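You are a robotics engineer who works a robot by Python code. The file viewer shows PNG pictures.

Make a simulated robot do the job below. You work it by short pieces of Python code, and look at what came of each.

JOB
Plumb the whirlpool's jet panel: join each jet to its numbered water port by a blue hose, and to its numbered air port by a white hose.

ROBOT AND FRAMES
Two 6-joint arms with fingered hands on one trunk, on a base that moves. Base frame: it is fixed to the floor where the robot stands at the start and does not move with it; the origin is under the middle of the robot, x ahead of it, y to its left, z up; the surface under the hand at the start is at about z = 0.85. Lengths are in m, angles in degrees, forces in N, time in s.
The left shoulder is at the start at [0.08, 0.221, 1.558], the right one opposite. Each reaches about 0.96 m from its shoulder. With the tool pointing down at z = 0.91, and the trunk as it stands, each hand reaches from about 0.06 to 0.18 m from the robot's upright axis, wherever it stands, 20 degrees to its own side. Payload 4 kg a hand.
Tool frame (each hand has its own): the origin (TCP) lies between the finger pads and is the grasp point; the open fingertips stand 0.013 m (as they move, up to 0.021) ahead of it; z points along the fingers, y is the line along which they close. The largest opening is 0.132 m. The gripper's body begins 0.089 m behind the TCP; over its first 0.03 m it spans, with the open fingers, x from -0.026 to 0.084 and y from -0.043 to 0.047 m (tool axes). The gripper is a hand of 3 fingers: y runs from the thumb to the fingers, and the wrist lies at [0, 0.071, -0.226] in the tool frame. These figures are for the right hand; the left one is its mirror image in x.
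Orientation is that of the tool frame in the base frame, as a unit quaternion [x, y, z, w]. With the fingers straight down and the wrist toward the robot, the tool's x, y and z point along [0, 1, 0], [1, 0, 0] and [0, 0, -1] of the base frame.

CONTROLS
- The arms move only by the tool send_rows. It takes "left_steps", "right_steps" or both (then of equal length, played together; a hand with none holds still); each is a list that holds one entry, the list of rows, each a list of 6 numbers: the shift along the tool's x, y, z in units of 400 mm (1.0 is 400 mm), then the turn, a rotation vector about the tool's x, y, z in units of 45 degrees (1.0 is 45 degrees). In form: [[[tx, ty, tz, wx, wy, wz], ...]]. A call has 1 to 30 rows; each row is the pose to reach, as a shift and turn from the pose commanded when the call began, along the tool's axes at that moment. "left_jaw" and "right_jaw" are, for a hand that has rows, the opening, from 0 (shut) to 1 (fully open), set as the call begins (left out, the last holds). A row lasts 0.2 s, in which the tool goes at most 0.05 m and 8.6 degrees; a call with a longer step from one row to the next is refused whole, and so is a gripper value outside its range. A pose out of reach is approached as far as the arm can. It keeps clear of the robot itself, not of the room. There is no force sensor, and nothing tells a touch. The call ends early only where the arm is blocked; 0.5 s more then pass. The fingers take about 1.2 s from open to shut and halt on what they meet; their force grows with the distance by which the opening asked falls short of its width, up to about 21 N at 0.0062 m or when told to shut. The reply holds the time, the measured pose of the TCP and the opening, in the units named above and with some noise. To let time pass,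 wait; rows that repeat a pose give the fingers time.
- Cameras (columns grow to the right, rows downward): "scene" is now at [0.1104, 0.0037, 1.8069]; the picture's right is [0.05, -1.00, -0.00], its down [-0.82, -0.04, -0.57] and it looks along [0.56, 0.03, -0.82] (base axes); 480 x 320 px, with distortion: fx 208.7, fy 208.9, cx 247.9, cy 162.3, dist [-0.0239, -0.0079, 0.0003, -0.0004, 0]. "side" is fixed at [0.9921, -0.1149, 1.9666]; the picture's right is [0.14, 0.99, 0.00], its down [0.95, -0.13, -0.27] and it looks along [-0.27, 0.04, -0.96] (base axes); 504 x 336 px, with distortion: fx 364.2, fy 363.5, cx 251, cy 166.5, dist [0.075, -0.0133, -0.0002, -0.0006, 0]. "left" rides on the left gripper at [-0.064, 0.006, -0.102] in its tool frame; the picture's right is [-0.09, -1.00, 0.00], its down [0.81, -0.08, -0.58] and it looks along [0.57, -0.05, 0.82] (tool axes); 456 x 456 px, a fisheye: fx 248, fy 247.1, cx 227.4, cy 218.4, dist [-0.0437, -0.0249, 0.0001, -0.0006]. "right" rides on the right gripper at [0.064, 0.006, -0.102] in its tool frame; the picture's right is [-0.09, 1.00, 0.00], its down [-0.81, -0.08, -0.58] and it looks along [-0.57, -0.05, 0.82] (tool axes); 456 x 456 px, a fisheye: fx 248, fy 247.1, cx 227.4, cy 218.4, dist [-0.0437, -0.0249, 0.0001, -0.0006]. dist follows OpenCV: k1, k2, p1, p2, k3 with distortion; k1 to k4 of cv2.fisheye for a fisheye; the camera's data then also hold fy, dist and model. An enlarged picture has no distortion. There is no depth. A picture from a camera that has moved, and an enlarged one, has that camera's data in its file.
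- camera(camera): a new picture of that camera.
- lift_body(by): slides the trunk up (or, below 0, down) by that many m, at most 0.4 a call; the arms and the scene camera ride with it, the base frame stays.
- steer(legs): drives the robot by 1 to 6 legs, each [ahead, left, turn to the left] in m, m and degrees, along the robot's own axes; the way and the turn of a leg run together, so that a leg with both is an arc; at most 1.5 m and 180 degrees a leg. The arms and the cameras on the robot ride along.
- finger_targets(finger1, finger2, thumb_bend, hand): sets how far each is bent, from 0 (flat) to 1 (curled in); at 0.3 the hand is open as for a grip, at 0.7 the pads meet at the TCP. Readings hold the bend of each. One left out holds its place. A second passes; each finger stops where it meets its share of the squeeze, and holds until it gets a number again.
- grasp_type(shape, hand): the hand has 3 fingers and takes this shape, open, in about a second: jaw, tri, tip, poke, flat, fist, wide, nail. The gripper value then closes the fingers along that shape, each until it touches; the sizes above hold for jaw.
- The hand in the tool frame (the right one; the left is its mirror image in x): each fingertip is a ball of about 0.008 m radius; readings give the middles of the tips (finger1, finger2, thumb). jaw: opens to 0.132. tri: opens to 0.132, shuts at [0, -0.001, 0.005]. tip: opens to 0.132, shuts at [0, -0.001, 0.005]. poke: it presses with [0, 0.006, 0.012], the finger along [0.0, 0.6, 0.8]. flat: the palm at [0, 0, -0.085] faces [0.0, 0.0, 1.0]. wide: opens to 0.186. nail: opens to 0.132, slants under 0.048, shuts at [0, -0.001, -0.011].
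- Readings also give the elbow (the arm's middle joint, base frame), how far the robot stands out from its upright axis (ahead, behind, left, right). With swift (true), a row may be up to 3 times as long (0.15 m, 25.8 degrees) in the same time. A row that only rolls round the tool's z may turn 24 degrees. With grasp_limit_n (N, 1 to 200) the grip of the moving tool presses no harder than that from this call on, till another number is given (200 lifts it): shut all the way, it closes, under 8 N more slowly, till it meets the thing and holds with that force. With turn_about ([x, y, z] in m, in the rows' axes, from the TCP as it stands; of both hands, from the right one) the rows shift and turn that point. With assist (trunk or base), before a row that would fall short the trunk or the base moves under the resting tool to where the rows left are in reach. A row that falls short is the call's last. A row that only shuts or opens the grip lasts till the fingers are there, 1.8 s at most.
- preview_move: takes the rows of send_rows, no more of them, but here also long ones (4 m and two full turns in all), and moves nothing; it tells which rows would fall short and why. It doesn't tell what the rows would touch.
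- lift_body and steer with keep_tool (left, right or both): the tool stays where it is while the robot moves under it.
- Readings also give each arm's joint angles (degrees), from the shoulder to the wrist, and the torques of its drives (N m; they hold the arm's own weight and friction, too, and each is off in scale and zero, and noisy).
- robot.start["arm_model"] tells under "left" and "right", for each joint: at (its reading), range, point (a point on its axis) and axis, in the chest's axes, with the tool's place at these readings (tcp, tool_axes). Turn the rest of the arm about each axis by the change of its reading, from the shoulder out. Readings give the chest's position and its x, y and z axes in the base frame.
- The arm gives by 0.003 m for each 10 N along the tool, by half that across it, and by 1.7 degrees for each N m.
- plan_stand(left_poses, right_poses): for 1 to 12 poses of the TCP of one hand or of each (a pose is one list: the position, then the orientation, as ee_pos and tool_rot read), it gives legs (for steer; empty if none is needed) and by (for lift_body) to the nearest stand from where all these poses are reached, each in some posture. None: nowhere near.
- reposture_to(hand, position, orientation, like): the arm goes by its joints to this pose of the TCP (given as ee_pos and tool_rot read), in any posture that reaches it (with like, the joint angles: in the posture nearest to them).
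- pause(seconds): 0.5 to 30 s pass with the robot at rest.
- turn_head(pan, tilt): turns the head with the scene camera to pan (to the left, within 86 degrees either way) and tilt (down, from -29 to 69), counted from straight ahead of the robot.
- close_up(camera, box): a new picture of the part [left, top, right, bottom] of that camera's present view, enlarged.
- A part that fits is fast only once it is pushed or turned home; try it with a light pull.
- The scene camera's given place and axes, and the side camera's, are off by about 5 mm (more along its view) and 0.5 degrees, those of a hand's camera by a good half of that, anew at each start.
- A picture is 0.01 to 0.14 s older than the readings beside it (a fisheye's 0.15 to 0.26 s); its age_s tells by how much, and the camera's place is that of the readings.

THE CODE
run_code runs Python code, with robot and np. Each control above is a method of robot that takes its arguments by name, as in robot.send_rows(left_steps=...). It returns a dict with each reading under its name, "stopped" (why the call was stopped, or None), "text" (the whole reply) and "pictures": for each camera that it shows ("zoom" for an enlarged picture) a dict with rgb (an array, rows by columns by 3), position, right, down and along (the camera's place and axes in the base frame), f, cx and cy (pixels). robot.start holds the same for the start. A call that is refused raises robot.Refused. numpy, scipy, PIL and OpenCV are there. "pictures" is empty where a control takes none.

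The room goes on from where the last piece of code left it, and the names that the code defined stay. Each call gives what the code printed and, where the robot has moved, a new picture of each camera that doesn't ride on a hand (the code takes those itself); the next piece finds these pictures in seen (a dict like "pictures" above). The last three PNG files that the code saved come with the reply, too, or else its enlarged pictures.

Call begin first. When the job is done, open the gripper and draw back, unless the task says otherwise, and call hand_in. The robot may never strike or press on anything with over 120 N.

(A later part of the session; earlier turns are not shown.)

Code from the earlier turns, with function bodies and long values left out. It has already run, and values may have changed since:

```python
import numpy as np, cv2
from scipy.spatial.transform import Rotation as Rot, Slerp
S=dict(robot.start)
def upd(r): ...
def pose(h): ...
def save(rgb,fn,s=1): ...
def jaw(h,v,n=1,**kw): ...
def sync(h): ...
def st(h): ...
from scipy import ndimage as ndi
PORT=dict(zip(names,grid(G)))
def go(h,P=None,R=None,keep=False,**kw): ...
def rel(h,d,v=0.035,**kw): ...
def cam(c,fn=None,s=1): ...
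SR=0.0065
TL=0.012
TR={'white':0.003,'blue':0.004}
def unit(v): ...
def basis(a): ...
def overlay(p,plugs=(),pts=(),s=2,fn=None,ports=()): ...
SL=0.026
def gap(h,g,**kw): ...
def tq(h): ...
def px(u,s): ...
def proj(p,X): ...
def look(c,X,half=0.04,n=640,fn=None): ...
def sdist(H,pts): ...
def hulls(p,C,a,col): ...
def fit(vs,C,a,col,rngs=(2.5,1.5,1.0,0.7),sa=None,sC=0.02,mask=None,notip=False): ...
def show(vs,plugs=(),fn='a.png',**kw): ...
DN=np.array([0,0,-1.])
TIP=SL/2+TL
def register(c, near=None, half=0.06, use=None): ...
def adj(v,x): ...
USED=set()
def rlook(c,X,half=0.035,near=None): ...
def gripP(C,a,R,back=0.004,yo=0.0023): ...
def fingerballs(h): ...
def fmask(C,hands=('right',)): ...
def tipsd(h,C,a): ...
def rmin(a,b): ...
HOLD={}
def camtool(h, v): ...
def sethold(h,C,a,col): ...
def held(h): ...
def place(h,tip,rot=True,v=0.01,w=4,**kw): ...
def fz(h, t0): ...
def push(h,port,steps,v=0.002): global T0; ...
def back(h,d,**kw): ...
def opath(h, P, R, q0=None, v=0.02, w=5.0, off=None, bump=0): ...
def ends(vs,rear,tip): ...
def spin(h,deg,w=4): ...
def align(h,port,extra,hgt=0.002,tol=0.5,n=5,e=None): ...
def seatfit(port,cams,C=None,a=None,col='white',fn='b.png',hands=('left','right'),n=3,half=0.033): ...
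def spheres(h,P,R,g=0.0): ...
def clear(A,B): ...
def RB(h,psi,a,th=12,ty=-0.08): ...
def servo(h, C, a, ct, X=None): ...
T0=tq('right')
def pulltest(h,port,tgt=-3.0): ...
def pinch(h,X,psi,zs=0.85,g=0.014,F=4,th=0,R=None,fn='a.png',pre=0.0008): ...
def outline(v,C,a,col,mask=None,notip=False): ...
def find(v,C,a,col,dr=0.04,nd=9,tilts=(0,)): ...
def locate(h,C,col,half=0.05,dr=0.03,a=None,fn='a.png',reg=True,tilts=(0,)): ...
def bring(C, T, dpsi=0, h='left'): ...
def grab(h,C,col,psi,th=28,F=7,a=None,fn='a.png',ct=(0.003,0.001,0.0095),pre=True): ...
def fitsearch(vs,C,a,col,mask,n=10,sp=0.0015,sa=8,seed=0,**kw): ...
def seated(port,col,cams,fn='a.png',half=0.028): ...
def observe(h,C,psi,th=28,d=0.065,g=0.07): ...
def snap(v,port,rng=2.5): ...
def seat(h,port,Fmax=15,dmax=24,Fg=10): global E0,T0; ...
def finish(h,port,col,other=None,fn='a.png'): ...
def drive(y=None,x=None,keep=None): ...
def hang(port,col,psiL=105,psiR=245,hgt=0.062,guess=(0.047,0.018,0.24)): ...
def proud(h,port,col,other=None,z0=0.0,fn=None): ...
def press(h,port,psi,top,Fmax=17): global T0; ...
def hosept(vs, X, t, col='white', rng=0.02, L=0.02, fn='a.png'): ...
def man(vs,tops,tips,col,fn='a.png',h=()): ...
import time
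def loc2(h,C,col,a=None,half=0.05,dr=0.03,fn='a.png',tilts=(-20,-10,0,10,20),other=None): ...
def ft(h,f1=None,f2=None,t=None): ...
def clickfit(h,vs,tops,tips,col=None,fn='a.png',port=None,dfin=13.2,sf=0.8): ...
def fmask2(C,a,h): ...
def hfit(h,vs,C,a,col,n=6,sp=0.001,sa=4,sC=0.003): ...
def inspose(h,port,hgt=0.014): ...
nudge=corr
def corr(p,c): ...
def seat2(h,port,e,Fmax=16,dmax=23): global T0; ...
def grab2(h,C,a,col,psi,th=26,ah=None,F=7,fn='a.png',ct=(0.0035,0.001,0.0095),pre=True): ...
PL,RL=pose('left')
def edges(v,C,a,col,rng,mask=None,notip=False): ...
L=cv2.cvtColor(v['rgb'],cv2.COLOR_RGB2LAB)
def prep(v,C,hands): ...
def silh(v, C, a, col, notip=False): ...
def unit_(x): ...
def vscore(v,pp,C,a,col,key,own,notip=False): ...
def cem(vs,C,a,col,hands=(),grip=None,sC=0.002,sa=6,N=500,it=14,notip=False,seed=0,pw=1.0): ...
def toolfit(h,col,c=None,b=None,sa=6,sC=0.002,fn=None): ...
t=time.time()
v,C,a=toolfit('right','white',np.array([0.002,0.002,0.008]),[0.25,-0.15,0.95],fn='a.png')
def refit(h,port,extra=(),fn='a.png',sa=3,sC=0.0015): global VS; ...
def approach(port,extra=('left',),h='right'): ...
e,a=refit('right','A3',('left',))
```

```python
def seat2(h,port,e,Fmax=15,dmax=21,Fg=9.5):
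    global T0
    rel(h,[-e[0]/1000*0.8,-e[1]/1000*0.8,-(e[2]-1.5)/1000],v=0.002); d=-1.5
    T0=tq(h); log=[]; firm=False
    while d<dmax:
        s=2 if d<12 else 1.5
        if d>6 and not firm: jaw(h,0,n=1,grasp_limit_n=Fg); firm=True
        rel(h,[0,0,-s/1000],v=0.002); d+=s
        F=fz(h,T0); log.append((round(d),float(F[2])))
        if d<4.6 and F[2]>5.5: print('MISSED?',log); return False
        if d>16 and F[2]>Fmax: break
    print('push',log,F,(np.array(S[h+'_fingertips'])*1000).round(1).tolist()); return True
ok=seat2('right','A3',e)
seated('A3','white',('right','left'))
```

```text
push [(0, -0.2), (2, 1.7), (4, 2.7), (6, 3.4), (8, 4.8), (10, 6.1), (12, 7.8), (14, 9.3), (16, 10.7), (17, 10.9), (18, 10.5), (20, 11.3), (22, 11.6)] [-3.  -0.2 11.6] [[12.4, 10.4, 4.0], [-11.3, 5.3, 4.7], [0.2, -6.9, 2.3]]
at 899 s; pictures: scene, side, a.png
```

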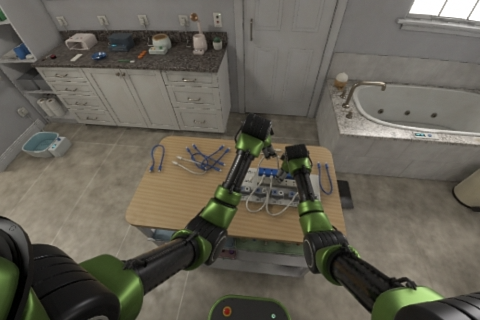

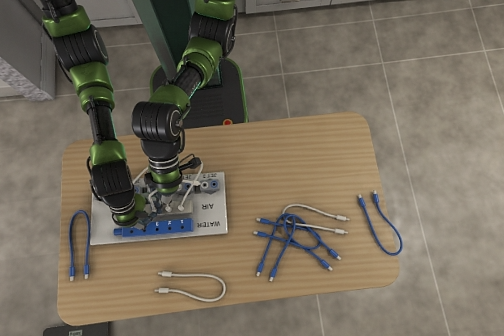

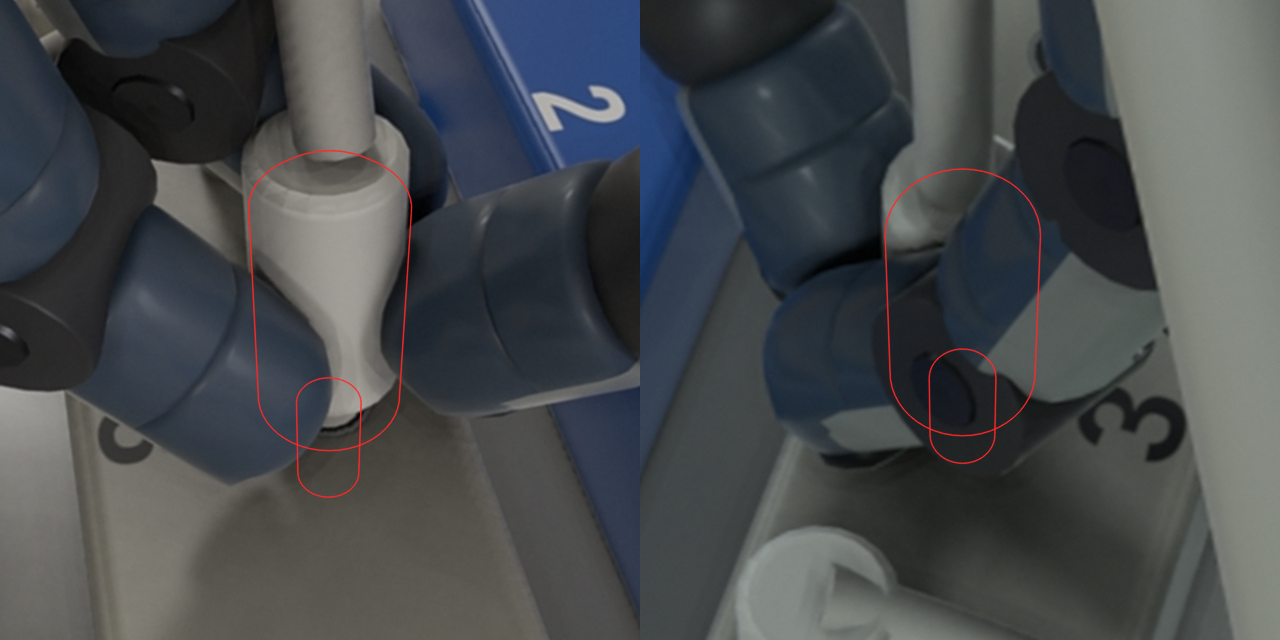

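```python
def rebite(h,port,pr,Fmax=22,fn='a.png',other=None):
    # pr: how far the plug stands proud (m). Loosen, go above the sleeve, close round the hose, press.
    global T0
    USED.add(port); col=HOLD[h][2]
    rel(h,[0,0,0.004],v=0.002); gap(h,0.016,grasp_limit_n=10); jaw(h,0.016/0.132,n=2)
    top_=PORT[port]+[0,0,SL+pr]; ct=np.array([0,0.001,0.005]); P,R=pose(h)
    go(h,top_+[0,0,0.0105]-R@ct,v=0.005)
    d,n=servo(h,top_+[0,0,0.0105],DN,ct); rel(h,d*0.8,v=0.004)
    v0=rlook(h,PORT[port]+[0,0,0.02],0.032)
    jaw(h,0,n=4,grasp_limit_n=21); T0=tq(h); log=[]
    for i in range(18):
        rel(h,[0,0,-0.0015],v=0.002); F=fz(h,T0); log.append(float(F[2]))
        if F[2]>Fmax: break
    print('press',log,F,(np.array(S[h+'_fingertips'])*1000).round(1).tolist())
    vs=[v0]+[rlook(c,PORT[port]+[0,0,0.02],0.032) for c in ((h,other) if other else (h,))]
    show(vs,[(PORT[port]+[0,0,SL/2],DN,col)],fn)
rebite('right','A3',0.0055,other='left')
```

```text
press [0.6, 0.1, -0.0, 0.6, 0.6, 0.6, 0.6, 0.8, 0.1, 0.3, 0.6, 0.4, 1.1, 0.5, 0.3, 1.0, -0.7, 0.3] [-0.5 -0.1  0.3] [[12.2, 2.8, 3.9], [-12.1, 3.0, 3.9], [-0.2, -0.5, 0.6]]
at 917 s; pictures: scene, side, a.png
```

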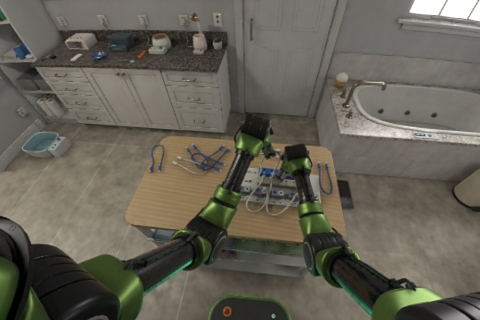

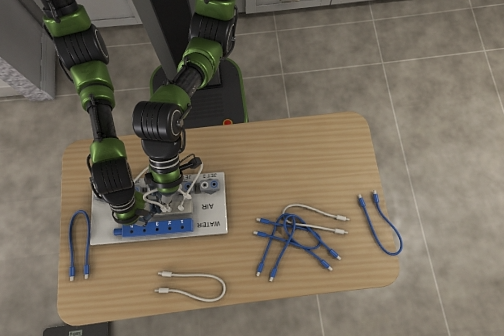

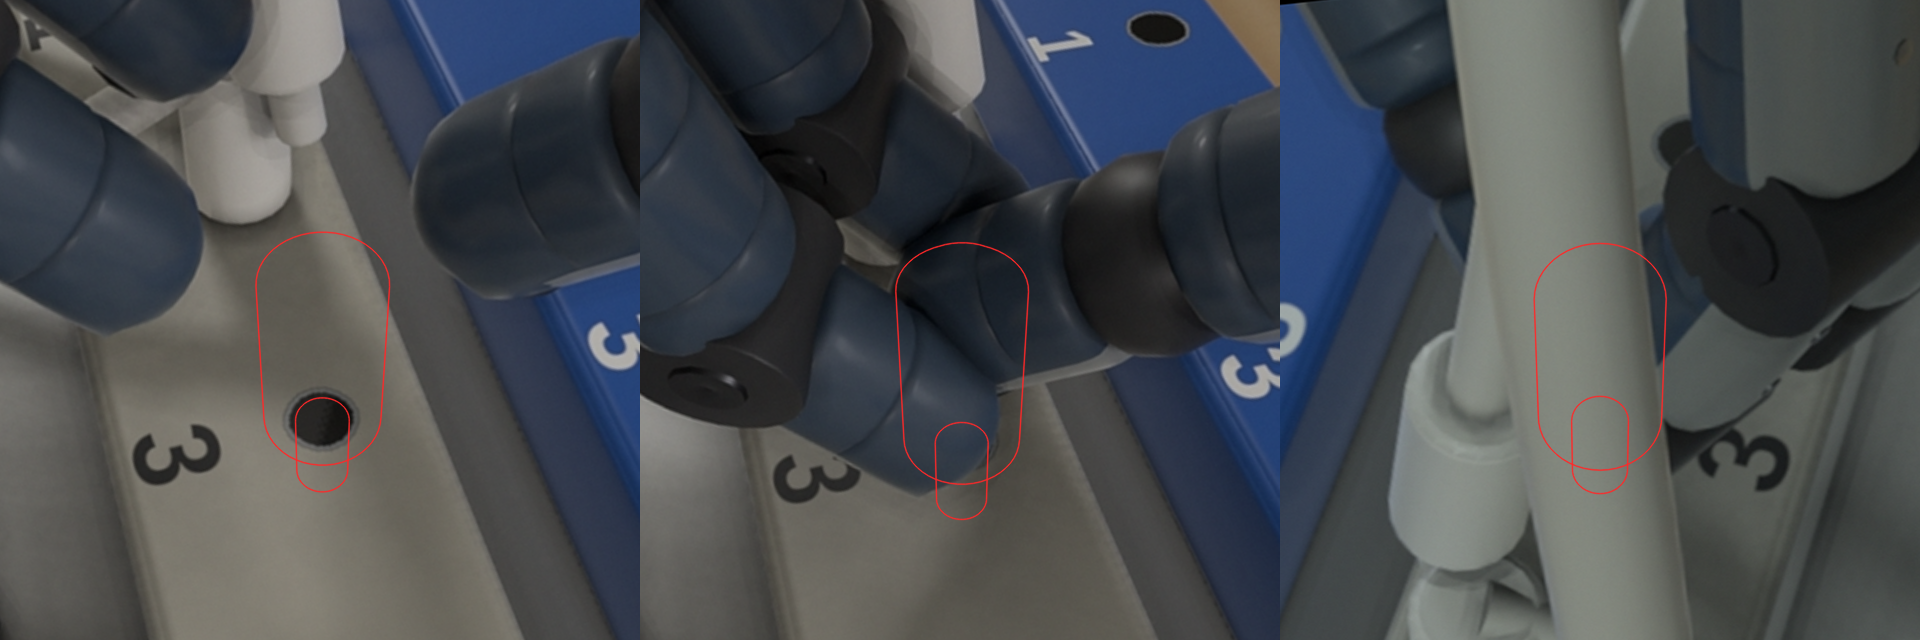

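```python
USED.discard('A3')
gap('right',0.04,grasp_limit_n=10); rel('right',[0,0,0.012],v=0.005); back('right',[0.03,0,-0.005],v=0.008)
T=np.array([0.797,-0.372,0.955])
observe('right',T,245,d=0.07,g=0.07)
go('left',PL,RL,v=0.008); upd(robot.pause(seconds=2))
C,a=loc2('right',T,'white',None,0.05,0.03); print(PL)
```

```text
found 0.6 [ 0.7909 -0.3593  0.9488] [ 0.097  0.03  -0.995] [(101, 0.02)]
[ 0.7819 -0.3409  1.1109]
at 927 s; pictures: scene, side, a.png
```

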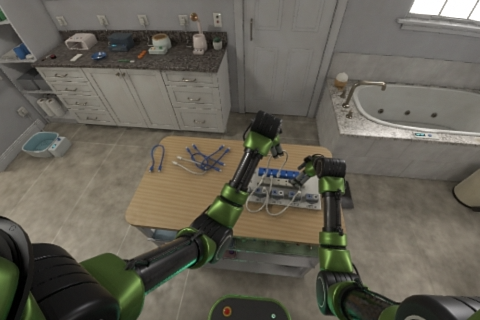

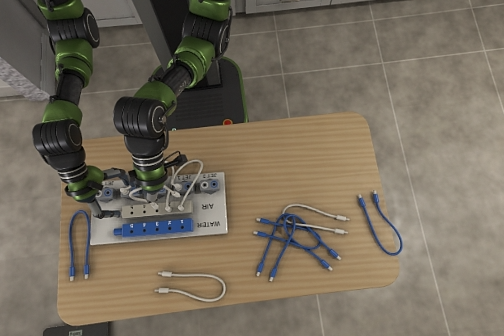

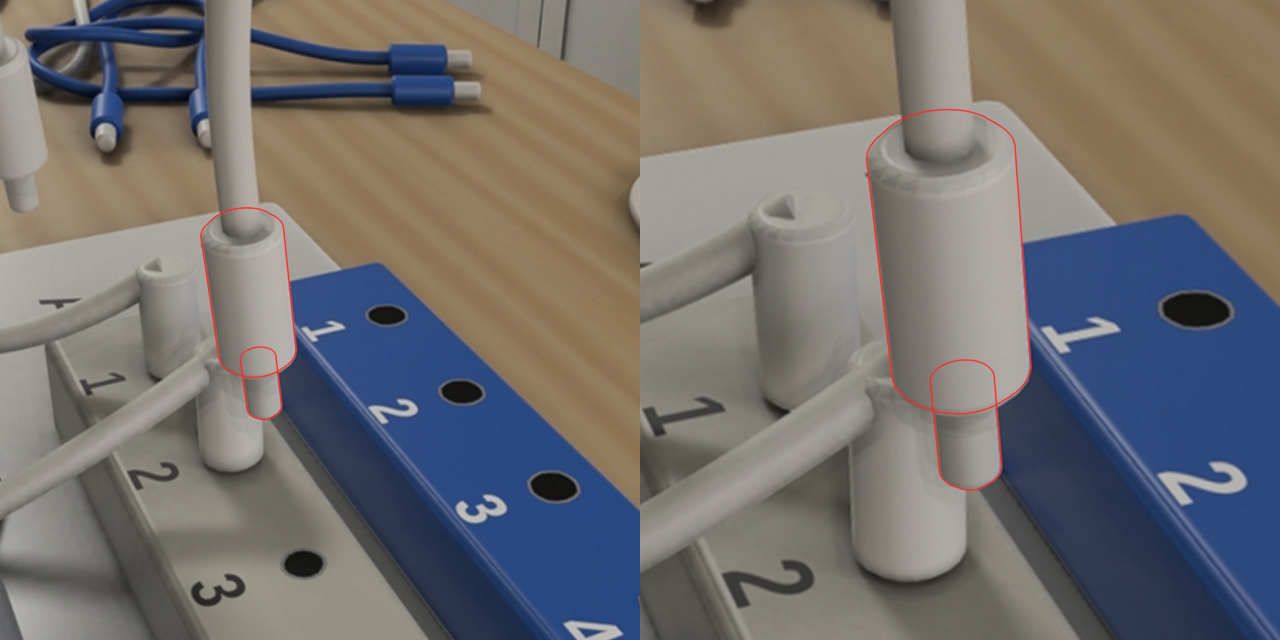

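```python
def grab2(h,C,a,col,psi,th=26,ah=None,F=7,fn='a.png',ct=(0.0035,0.001,0.0105),pre=True):
    ah=DN if ah is None else ah; s=1 if h=='right' else -1
    Rg=RB(h,psi,ah,th,0.0); ct=np.array(ct)*[s,1,1]; o='left' if h=='right' else 'right'
    cl=clear(spheres(h,C-Rg@ct,Rg,0.034),spheres(o,*pose(o),S[o+'_finger_gap'])); print('clear',round(cl,3))
    assert cl>0.006
    gap(h,0.034,grasp_limit_n=10)
    if pre:
        go(h,C-Rg@ct+Rg@np.array([s*0.026,0,-0.008]),Rg,v=0.02)
        C,a=loc2(h,C,col,a,0.035,0.012,fn=None,tilts=(-5,0,5))
    go(h,C-Rg@ct,Rg,v=0.008); upd(robot.pause(seconds=0.5))
    for i in range(3):
        v=look(h,C+a*0.006,0.03); C,a,sc=cem([v],C,a,col,(h,),None,0.003,4); C,a,q=fit([v],C,a,col,sa=4,mask=fmask(C,(h,)),rngs=(0.8,0.6)); P,R=pose(h); d=C-(P+R@ct)
        print('grip err',(R.T@d*1000).round(1),(R.T@a).round(2),sc,q)
        if np.linalg.norm(d)<0.002 or i==2: break
        rel(h,d*0.65,v=0.005)
    im0=overlay(v,[(C,a,col)],s=1)
    jaw(h,0,n=8,grasp_limit_n=F); T=np.array(S[h+'_fingertips']); print((T*1000).round(1).tolist())
    sync(h); v,C,a=toolfit(h,col,np.array([s*0.002,T[2,1]+0.0125,0.009]),[s*0.26,-0.14,0.96])
    save(np.hstack([im0,overlay(v,[(C,a,col)],s=1)]),fn)
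grab2('right',C,a,'white',245,th=28,fn='b.png')
go('left',PL+[0.008,0.028,-0.052],RL,v=0.012)
e,a=approach('A3'); print(S['right_fingertips'])
```

```text
clear 0.02
found 0.75 [ 0.7905 -0.3595  0.9486] [ 0.108  0.049 -0.993] [(102, 0.01)]
grip err [-0.7 -1.8 -1.9] [ 0.39 -0.08  0.92] 23.9 [(97, 0.02)]
grip err [-0.2 -0.8 -0.1] [ 0.41 -0.08  0.91] 24.6 [(97, 0.04)]
[[12.1, 13.5, 6.2], [-11.8, 11.7, 4.5], [-0.3, -7.2, 3.3]]
  hold [ 2.4  4.7 10.2] [ 0.26 -0.12  0.96] 14.6 [(53, 0.01)] [13.5 13.6 12.7]
clear 0.031
  hold [ 1.7  5.4 10.4] [ 0.27 -0.15  0.95] 16.0 [(49, 0.0)] [12.8 12.3 13.6]
tip-port [0.5 0.6 9.4] a [ 0.025 -0.016 -1.   ] [([-0.1, -0.1], 0.81)] 9
  hold [1.2 6.9 9.5] [ 0.27 -0.12  0.96] 10.2 [(53, 0.02)] [12.9 11.8 15.5]
tip-port [-0.6  0.7  5.8] a [-0.023  0.01  -1.   ] [([-0.2, -0.1], 0.69), ([-0.6, -0.3], 0.54)] 8
  hold [ 1.9  5.4 10.8] [ 0.23 -0.2   0.95] 13.0 [(45, 0.0)] [12.1 13.2 13.2]
tip-port [1.7 0.9 3.8] a [ 0.062  0.009 -0.998] [([-0.2, -0.1], 0.6), ([-0.8, -0.4], 0.32)] 8
  hold [ 1.5  6.2 12.4] [ 0.19 -0.21  0.96] 12.5 [(42, 0.05)] [11.7 12.6 13.7]
tip-port [ 0.7 -0.4  5.1] a [ 0.085  0.042 -0.996] [([-0.2, 0.0], 0.57), ([-0.8, -0.3], 0.38)] 8
[[0.0114, 0.0113, 0.0065], [-0.0123, 0.0115, 0.0055], [-0.0001, -0.0056, 0.0024]]
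at 954 s; pictures: scene, side, b.png, a.png
```

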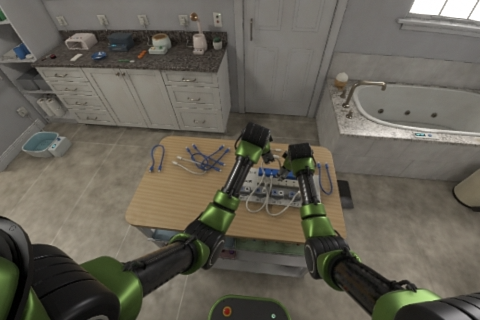

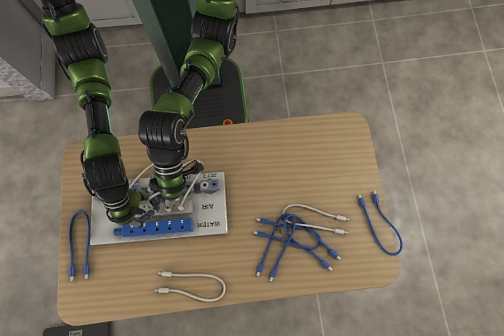

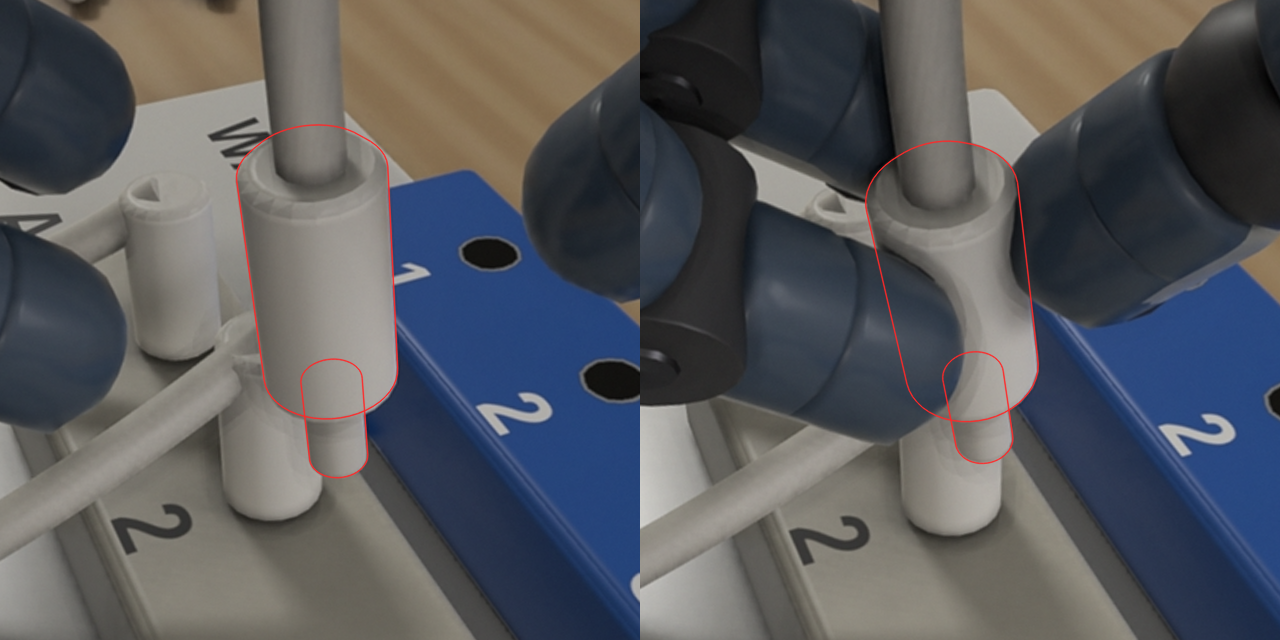

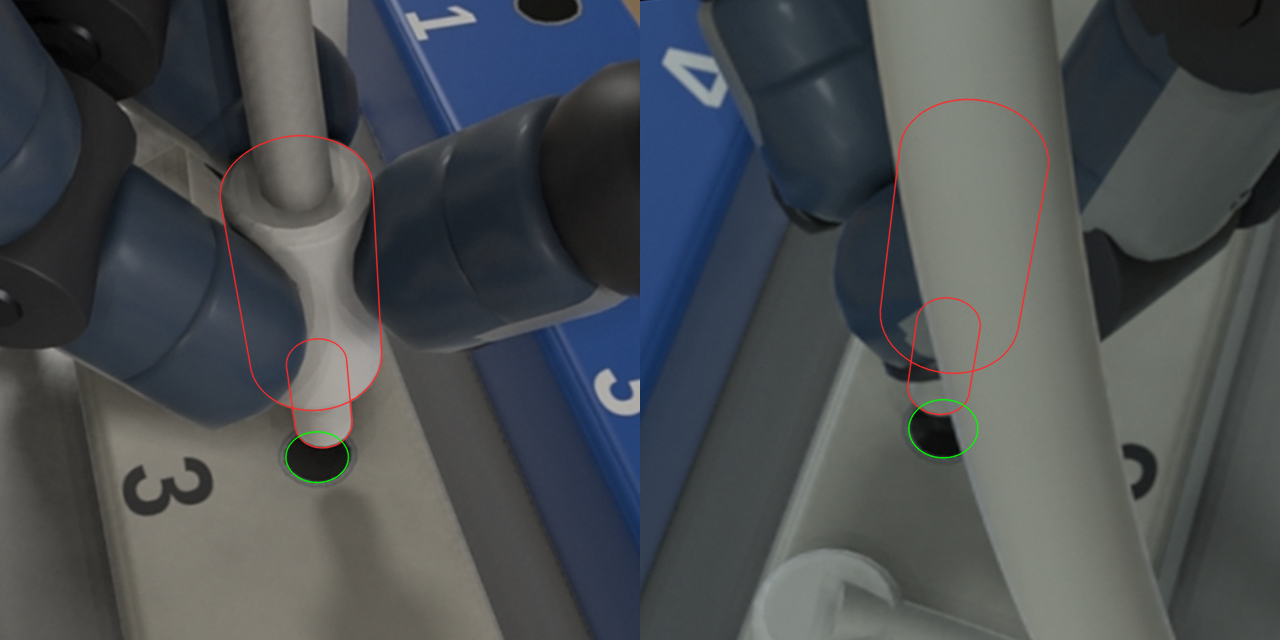

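```python
nudge('right',e,a,0.004,gain=0.8)
ok=seat2('right','A3',np.array([0,0,4.0]),Fg=12,Fmax=17,dmax=22)
seated('A3','white',('right','left'))
```

```text
push [(0, 0.5), (2, 3.8), (4, 4.0), (6, 6.5), (8, 8.0), (10, 11.7), (12, 14.6), (14, 14.1), (16, 17.0), (17, 3.5), (18, 5.4), (20, 4.0), (22, 1.4), (23, 5.3)] [-1.1  0.1  5.3] [[12.5, 4.6, 2.7], [-11.9, 8.3, 3.7], [0.5, 1.4, -0.3]]
at 969 s; pictures: scene, side, a.png
```

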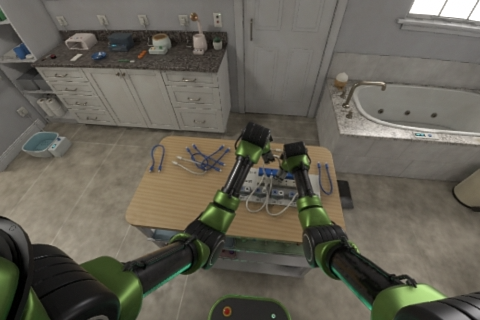

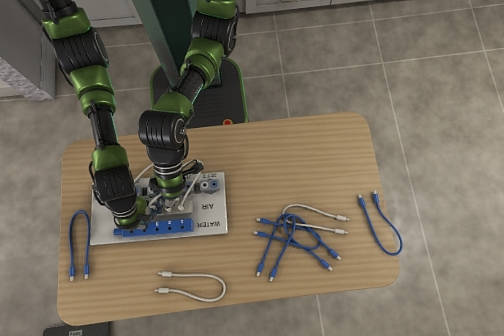

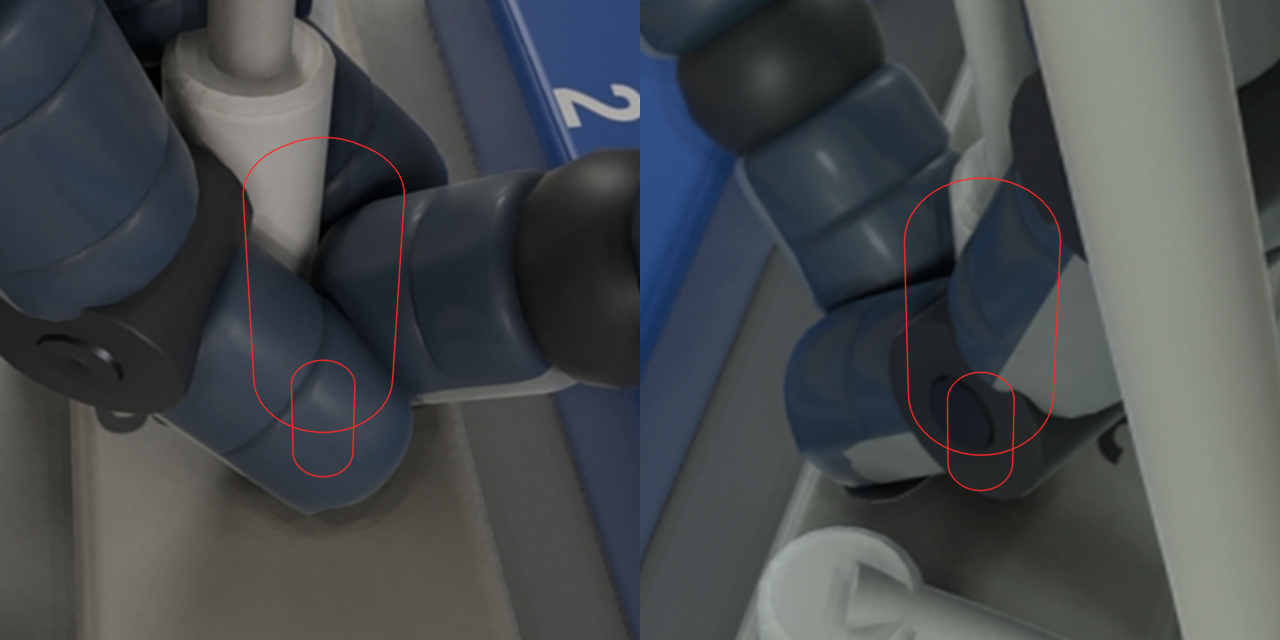

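```python
gap('right',0.036,grasp_limit_n=10); jaw('right',0.036/0.132,n=3); v0=look('right',PORT['A3']+[0,0,0.02],0.035)
rel('right',[0,0,0.012],v=0.005); back('right',[0.03,0,-0.005],v=0.008)
T=np.array([0.797,-0.372,0.955])
observe('right',T-[0,0,0.02],245,d=0.07,g=0.07)
show([v0,look('right',PORT['A3']+[0,0.01,0.03],0.06)],fn='b.png')
```

```text
at 979 s; pictures: scene, side, b.png
```

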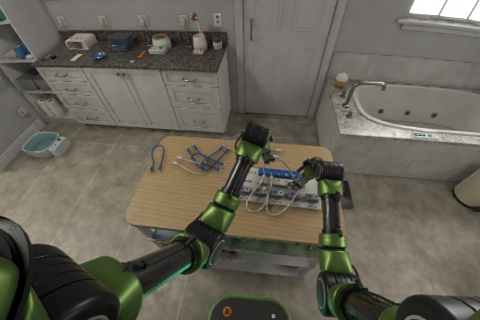

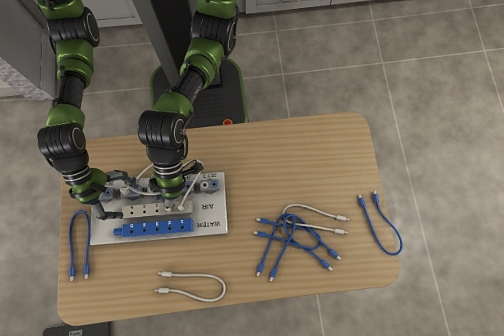

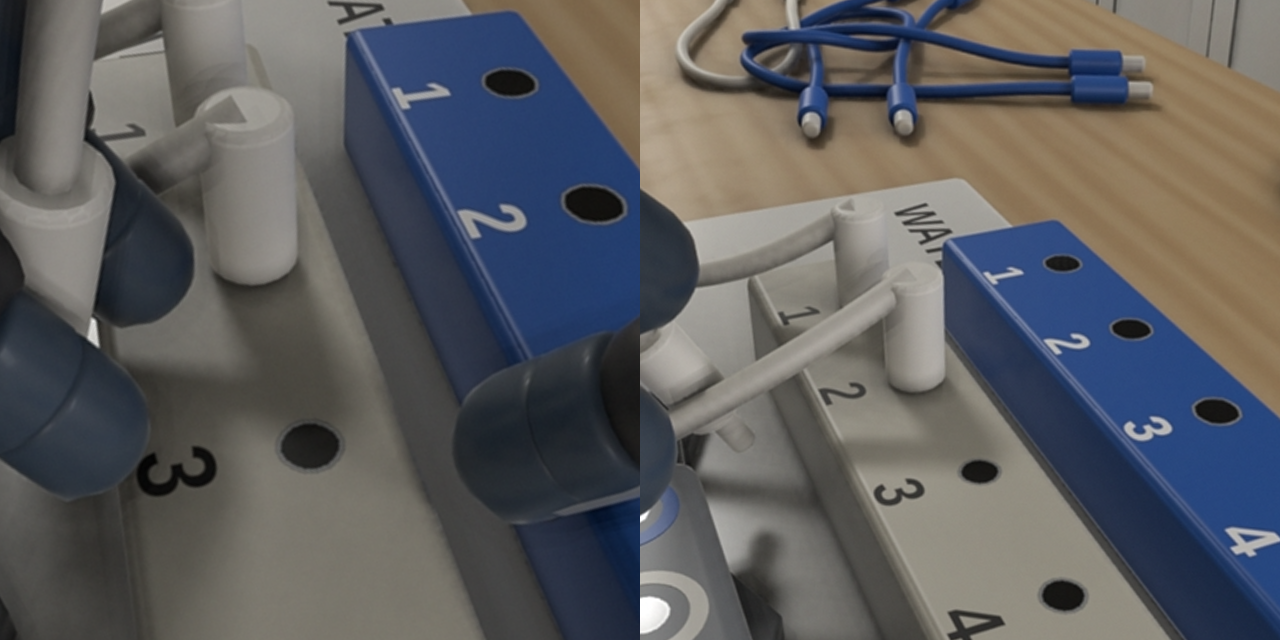

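```python
P,R=pose('right')
save(np.hstack([cam('left')['rgb'],cam('right')['rgb']]),'c.png',)
look('right',P+R@[0,0.04,-0.01],0.06,700,'a.png'); look('side',[0.75,-0.36,0.95],0.16,800,'b.png'); print(S['right_fingertips'])
```

```text
[[0.0116, 0.0424, 0.0047], [-0.0124, 0.0422, 0.0053], [0.0, -0.0437, 0.0038]]
at 982 s; pictures: c.png, a.png, b.png
```

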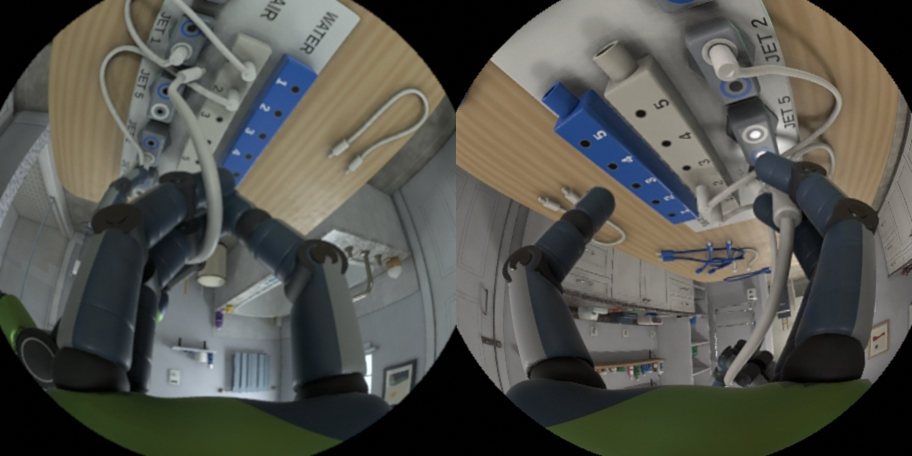

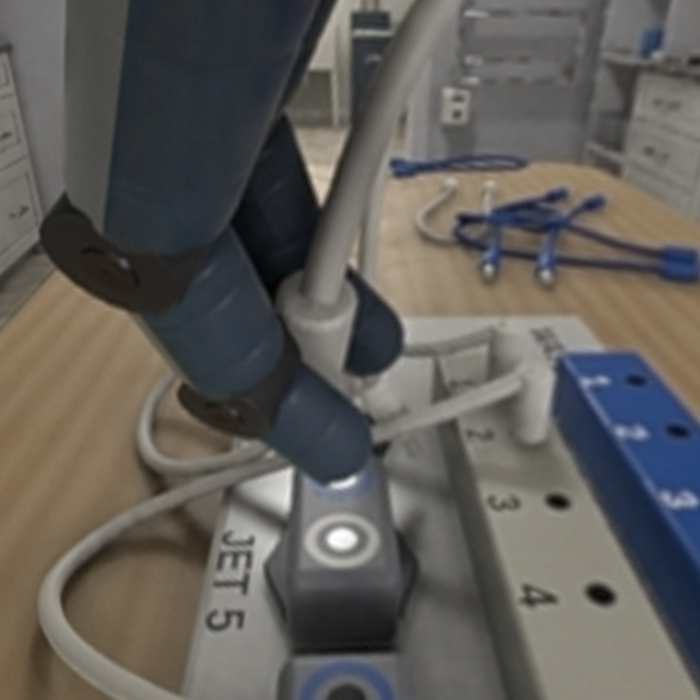

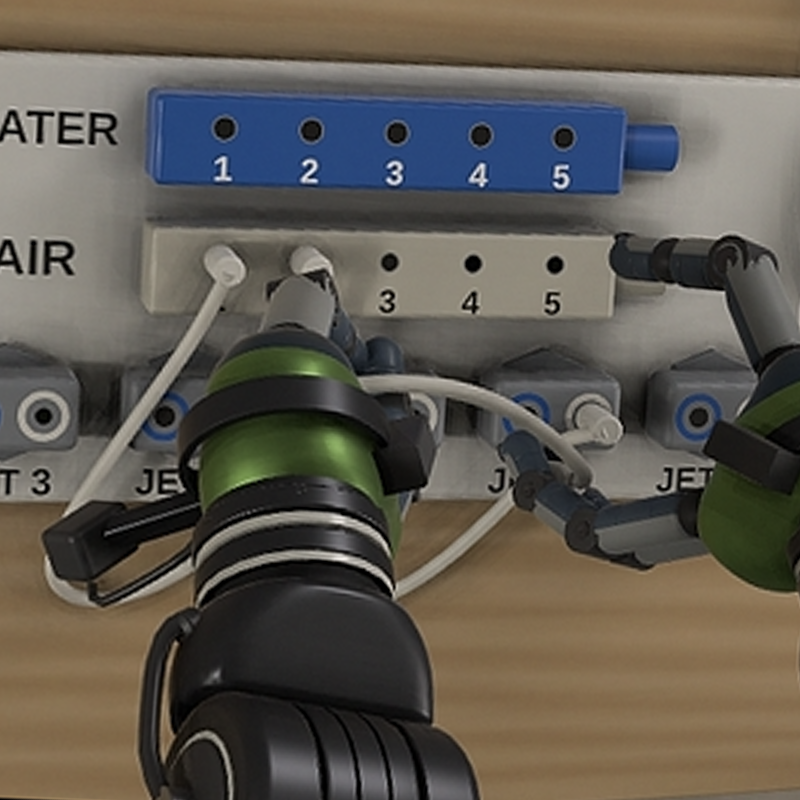

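```python
go('left',PL,RL,v=0.012)
P,R=pose('right'); go('right',np.array([0.785,-0.385,0.96])-R@[0,0.04,0.005],v=0.012)
v0=look('right',pose('right')[0]+R@[0,0.03,0],0.06)
ft('right',0.62,0.30); v1=look('right',pose('right')[0]+R@[0,0.03,0],0.06)
ft('right',0.30,0.30); v2=look('right',pose('right')[0]+R@[0,0.03,0],0.06)
show([v0,v1,v2])
```

```text
tips [[11.8, 41.0, 5.3], [-11.9, 52.5, 7.2], [0.0, -43.7, 3.8]] [0.5, 0.42, 0.49]
tips [[12.8, 49.8, 6.3], [-12.2, 57.3, 9.2], [0.0, -43.7, 3.8]] [0.45, 0.4, 0.49]
at 991 s; pictures: scene, side, a.png
```

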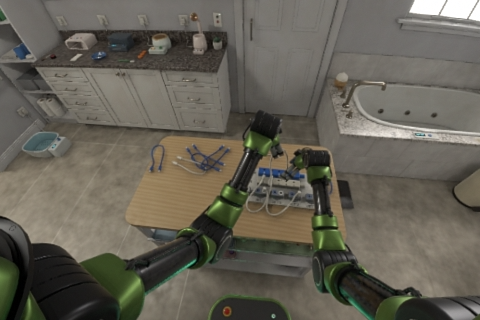

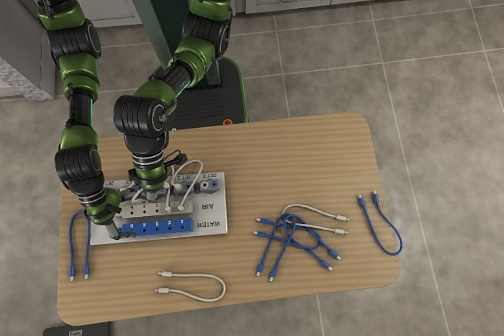

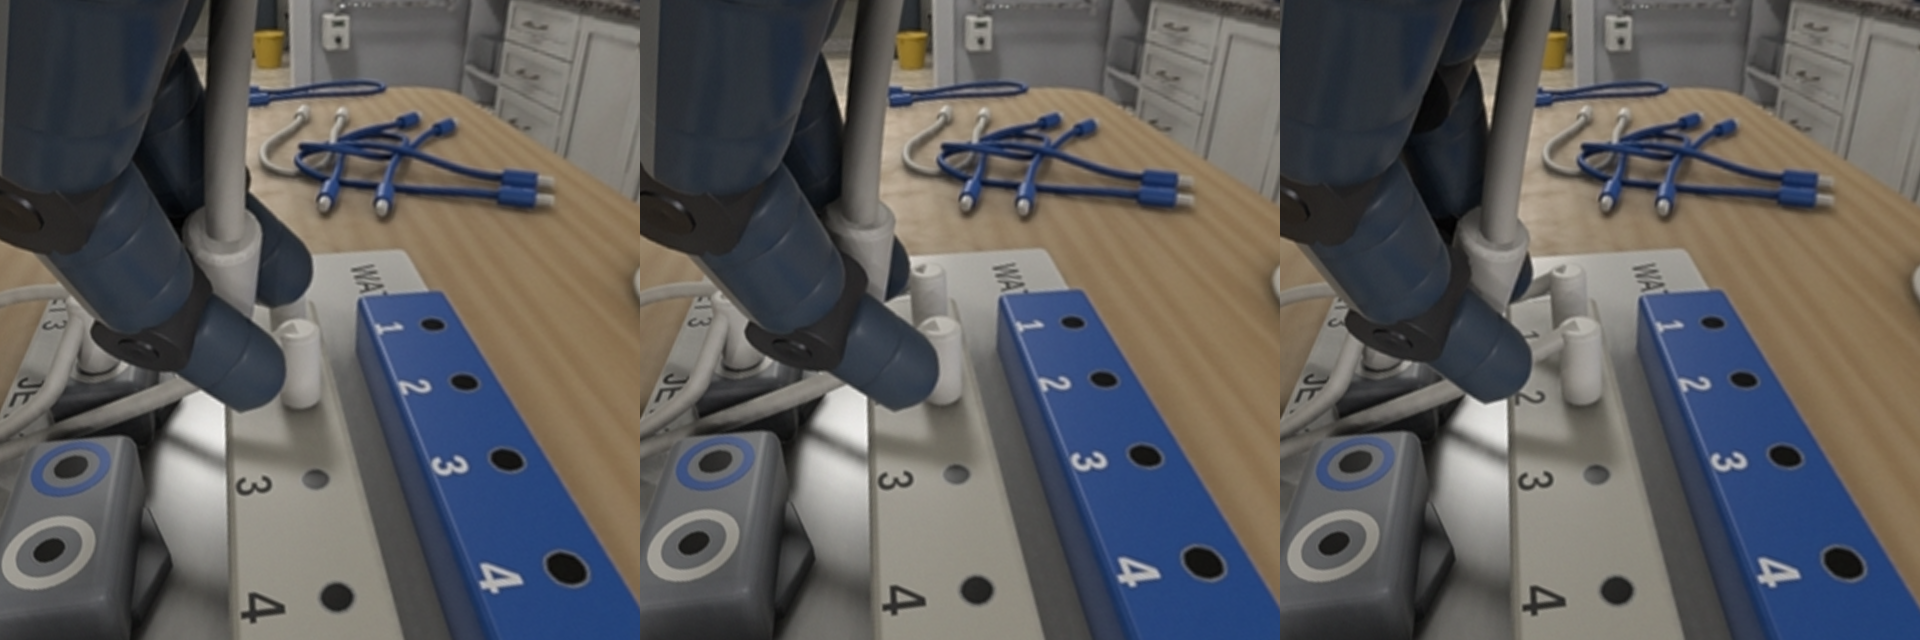

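```python
jaw('right',0.08/0.132,n=3,grasp_limit_n=200); vs=[]
for i in range(3):
    ft('right',0.66,0.25); vs.append(look('right',pose('right')[0]+R@[0,0.03,0],0.06))
show(vs)
```

```text
tips [[11.9, 15.2, 5.0], [-12.5, 73.3, 4.8], [-0.2, -48.8, 3.9]] [0.66, 0.31, 0.45]
tips [[11.9, 15.2, 5.0], [-12.0, 79.2, 2.8], [-0.2, -48.8, 3.9]] [0.66, 0.25, 0.45]
tips [[11.9, 15.2, 5.0], [-12.0, 79.2, 2.8], [-0.2, -48.8, 3.9]] [0.66, 0.25, 0.45]
at 997 s; pictures: scene, side, a.png
```

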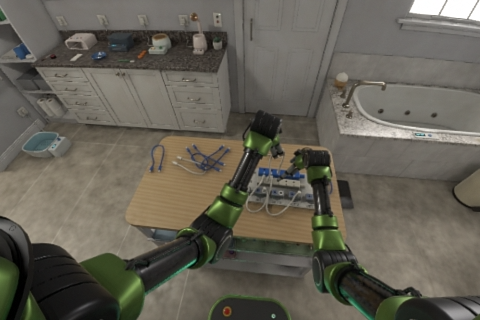

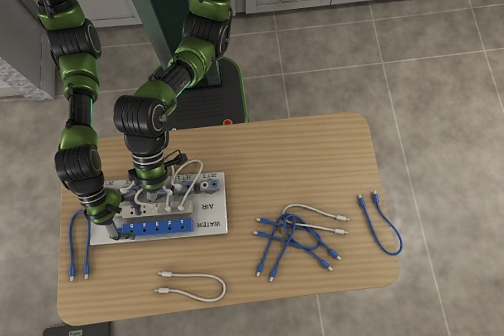

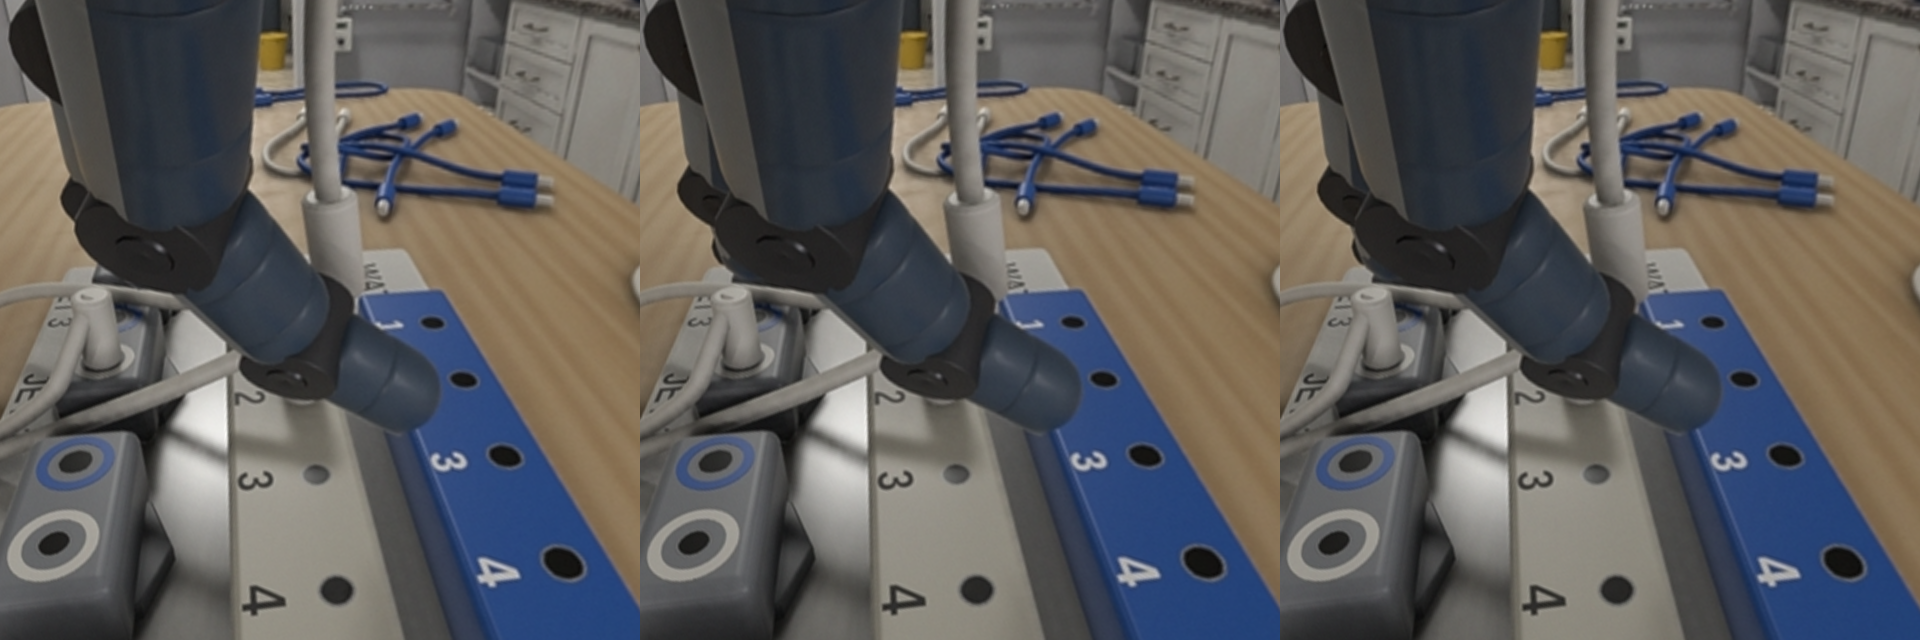

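```python
back('right',[0.035,0,-0.005],v=0.008)
gap('right',0.07,grasp_limit_n=10); T=np.array([0.797,-0.372,0.955])
observe('right',T,245,d=0.07,g=0.07); upd(robot.pause(seconds=1.5))
C,a=loc2('right',T,'white',None,0.05,0.03); print(pose('left')[0])
```

```text
found 0.81 [ 0.8015 -0.3604  0.9597] [ 0.127 -0.003 -0.992] [(105, 0.01)]
[ 0.7803 -0.3395  1.1125]
at 1008 s; pictures: scene, side, a.png
```

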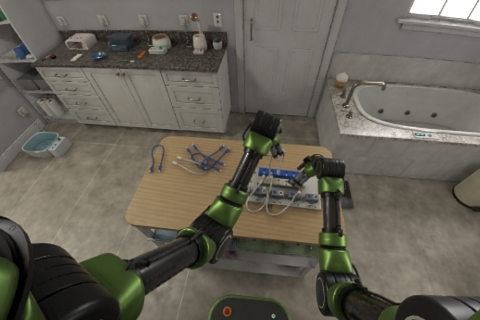

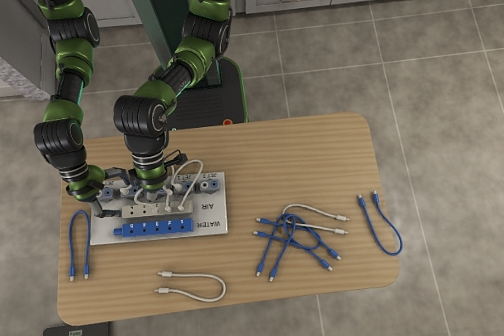

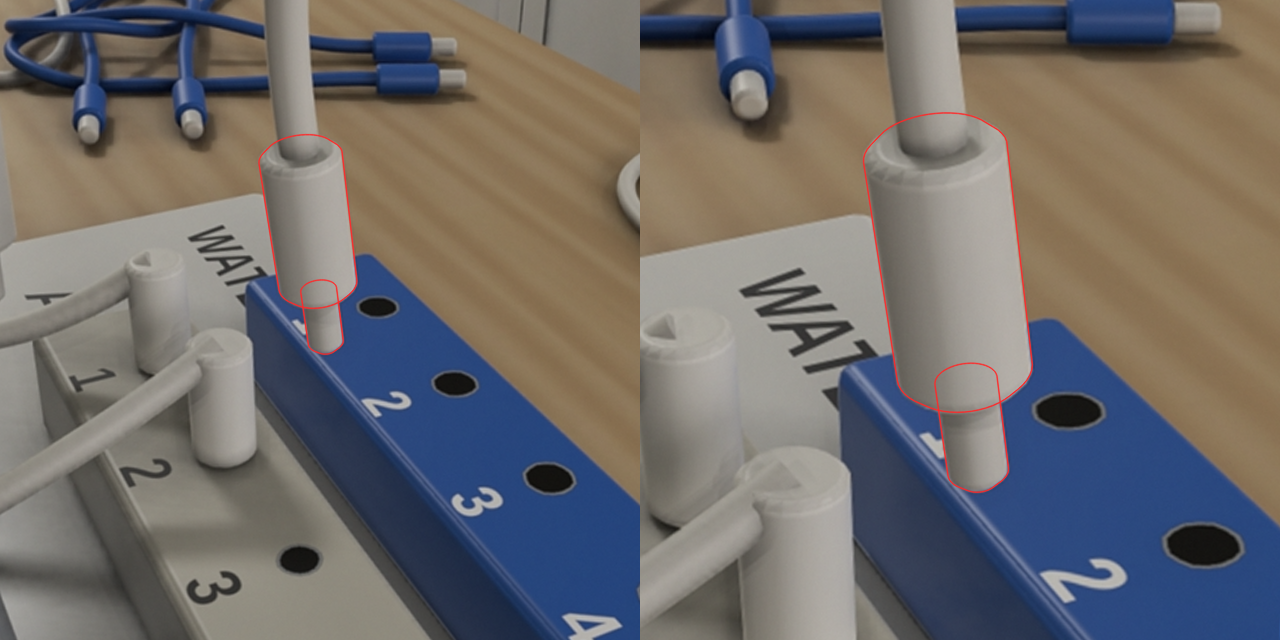

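```python
grab2('right',C,a,'white',245,th=24,F=4.5,fn='b.png')
go('left',np.array([0.776,-0.315,1.088]),RL,v=0.012)
e,a=approach('A3'); print(S['right_fingertips'])
```

```text
clear 0.007
found 0.86 [ 0.8021 -0.361   0.9589] [ 0.125  0.002 -0.992] [(100, 0.01)]
grip err [ 1.7 -2.1 -0.4] [ 0.35 -0.12  0.93] 29.2 [(92, 0.0)]
grip err [-0.7 -0.5 -1.1] [ 0.35 -0.12  0.93] 30.0 [(94, 0.01)]
[[12.0, 8.7, 4.9], [-11.8, 7.1, 5.4], [0.3, -11.8, 2.4]]
  hold [2.  0.5 8.9] [ 0.26 -0.16  0.95] 17.5 [(50, 0.0)] [13.3 13.5 13.2]
clear 0.025
  hold [ 2.8  1.7 10.4] [ 0.3  -0.21  0.93] 14.4 [(55, 0.02)] [12.2 12.8 14.9]
tip-port [ 0.1 -4.4 11.7] a [ 0.031 -0.061 -0.998] [([0.0, -0.3], 0.64)] 9
  hold [1.9 1.  9.9] [ 0.31 -0.25  0.92] 16.6 [(52, 0.01)] [13.2 12.2 13.4]
tip-port [0.8 1.1 6.7] a [ 0.023 -0.027 -0.999] [([-0.1, -0.1], 0.78), ([-0.5, -0.4], 0.59)] 9
  hold [1.5 0.8 8.4] [ 0.31 -0.26  0.91] 17.6 [(53, 0.01)] [13.4 12.4 12.8]
tip-port [0.7 0.2 5.5] a [ 0.033 -0.034 -0.999] [([-0.1, -0.1], 0.71), ([-0.4, -0.3], 0.68)] 9
[[0.012, 0.0087, 0.0049], [-0.0118, 0.0071, 0.0054], [0.0, -0.011, 0.0032]]
at 1030 s; pictures: scene, side, b.png, a.png
```

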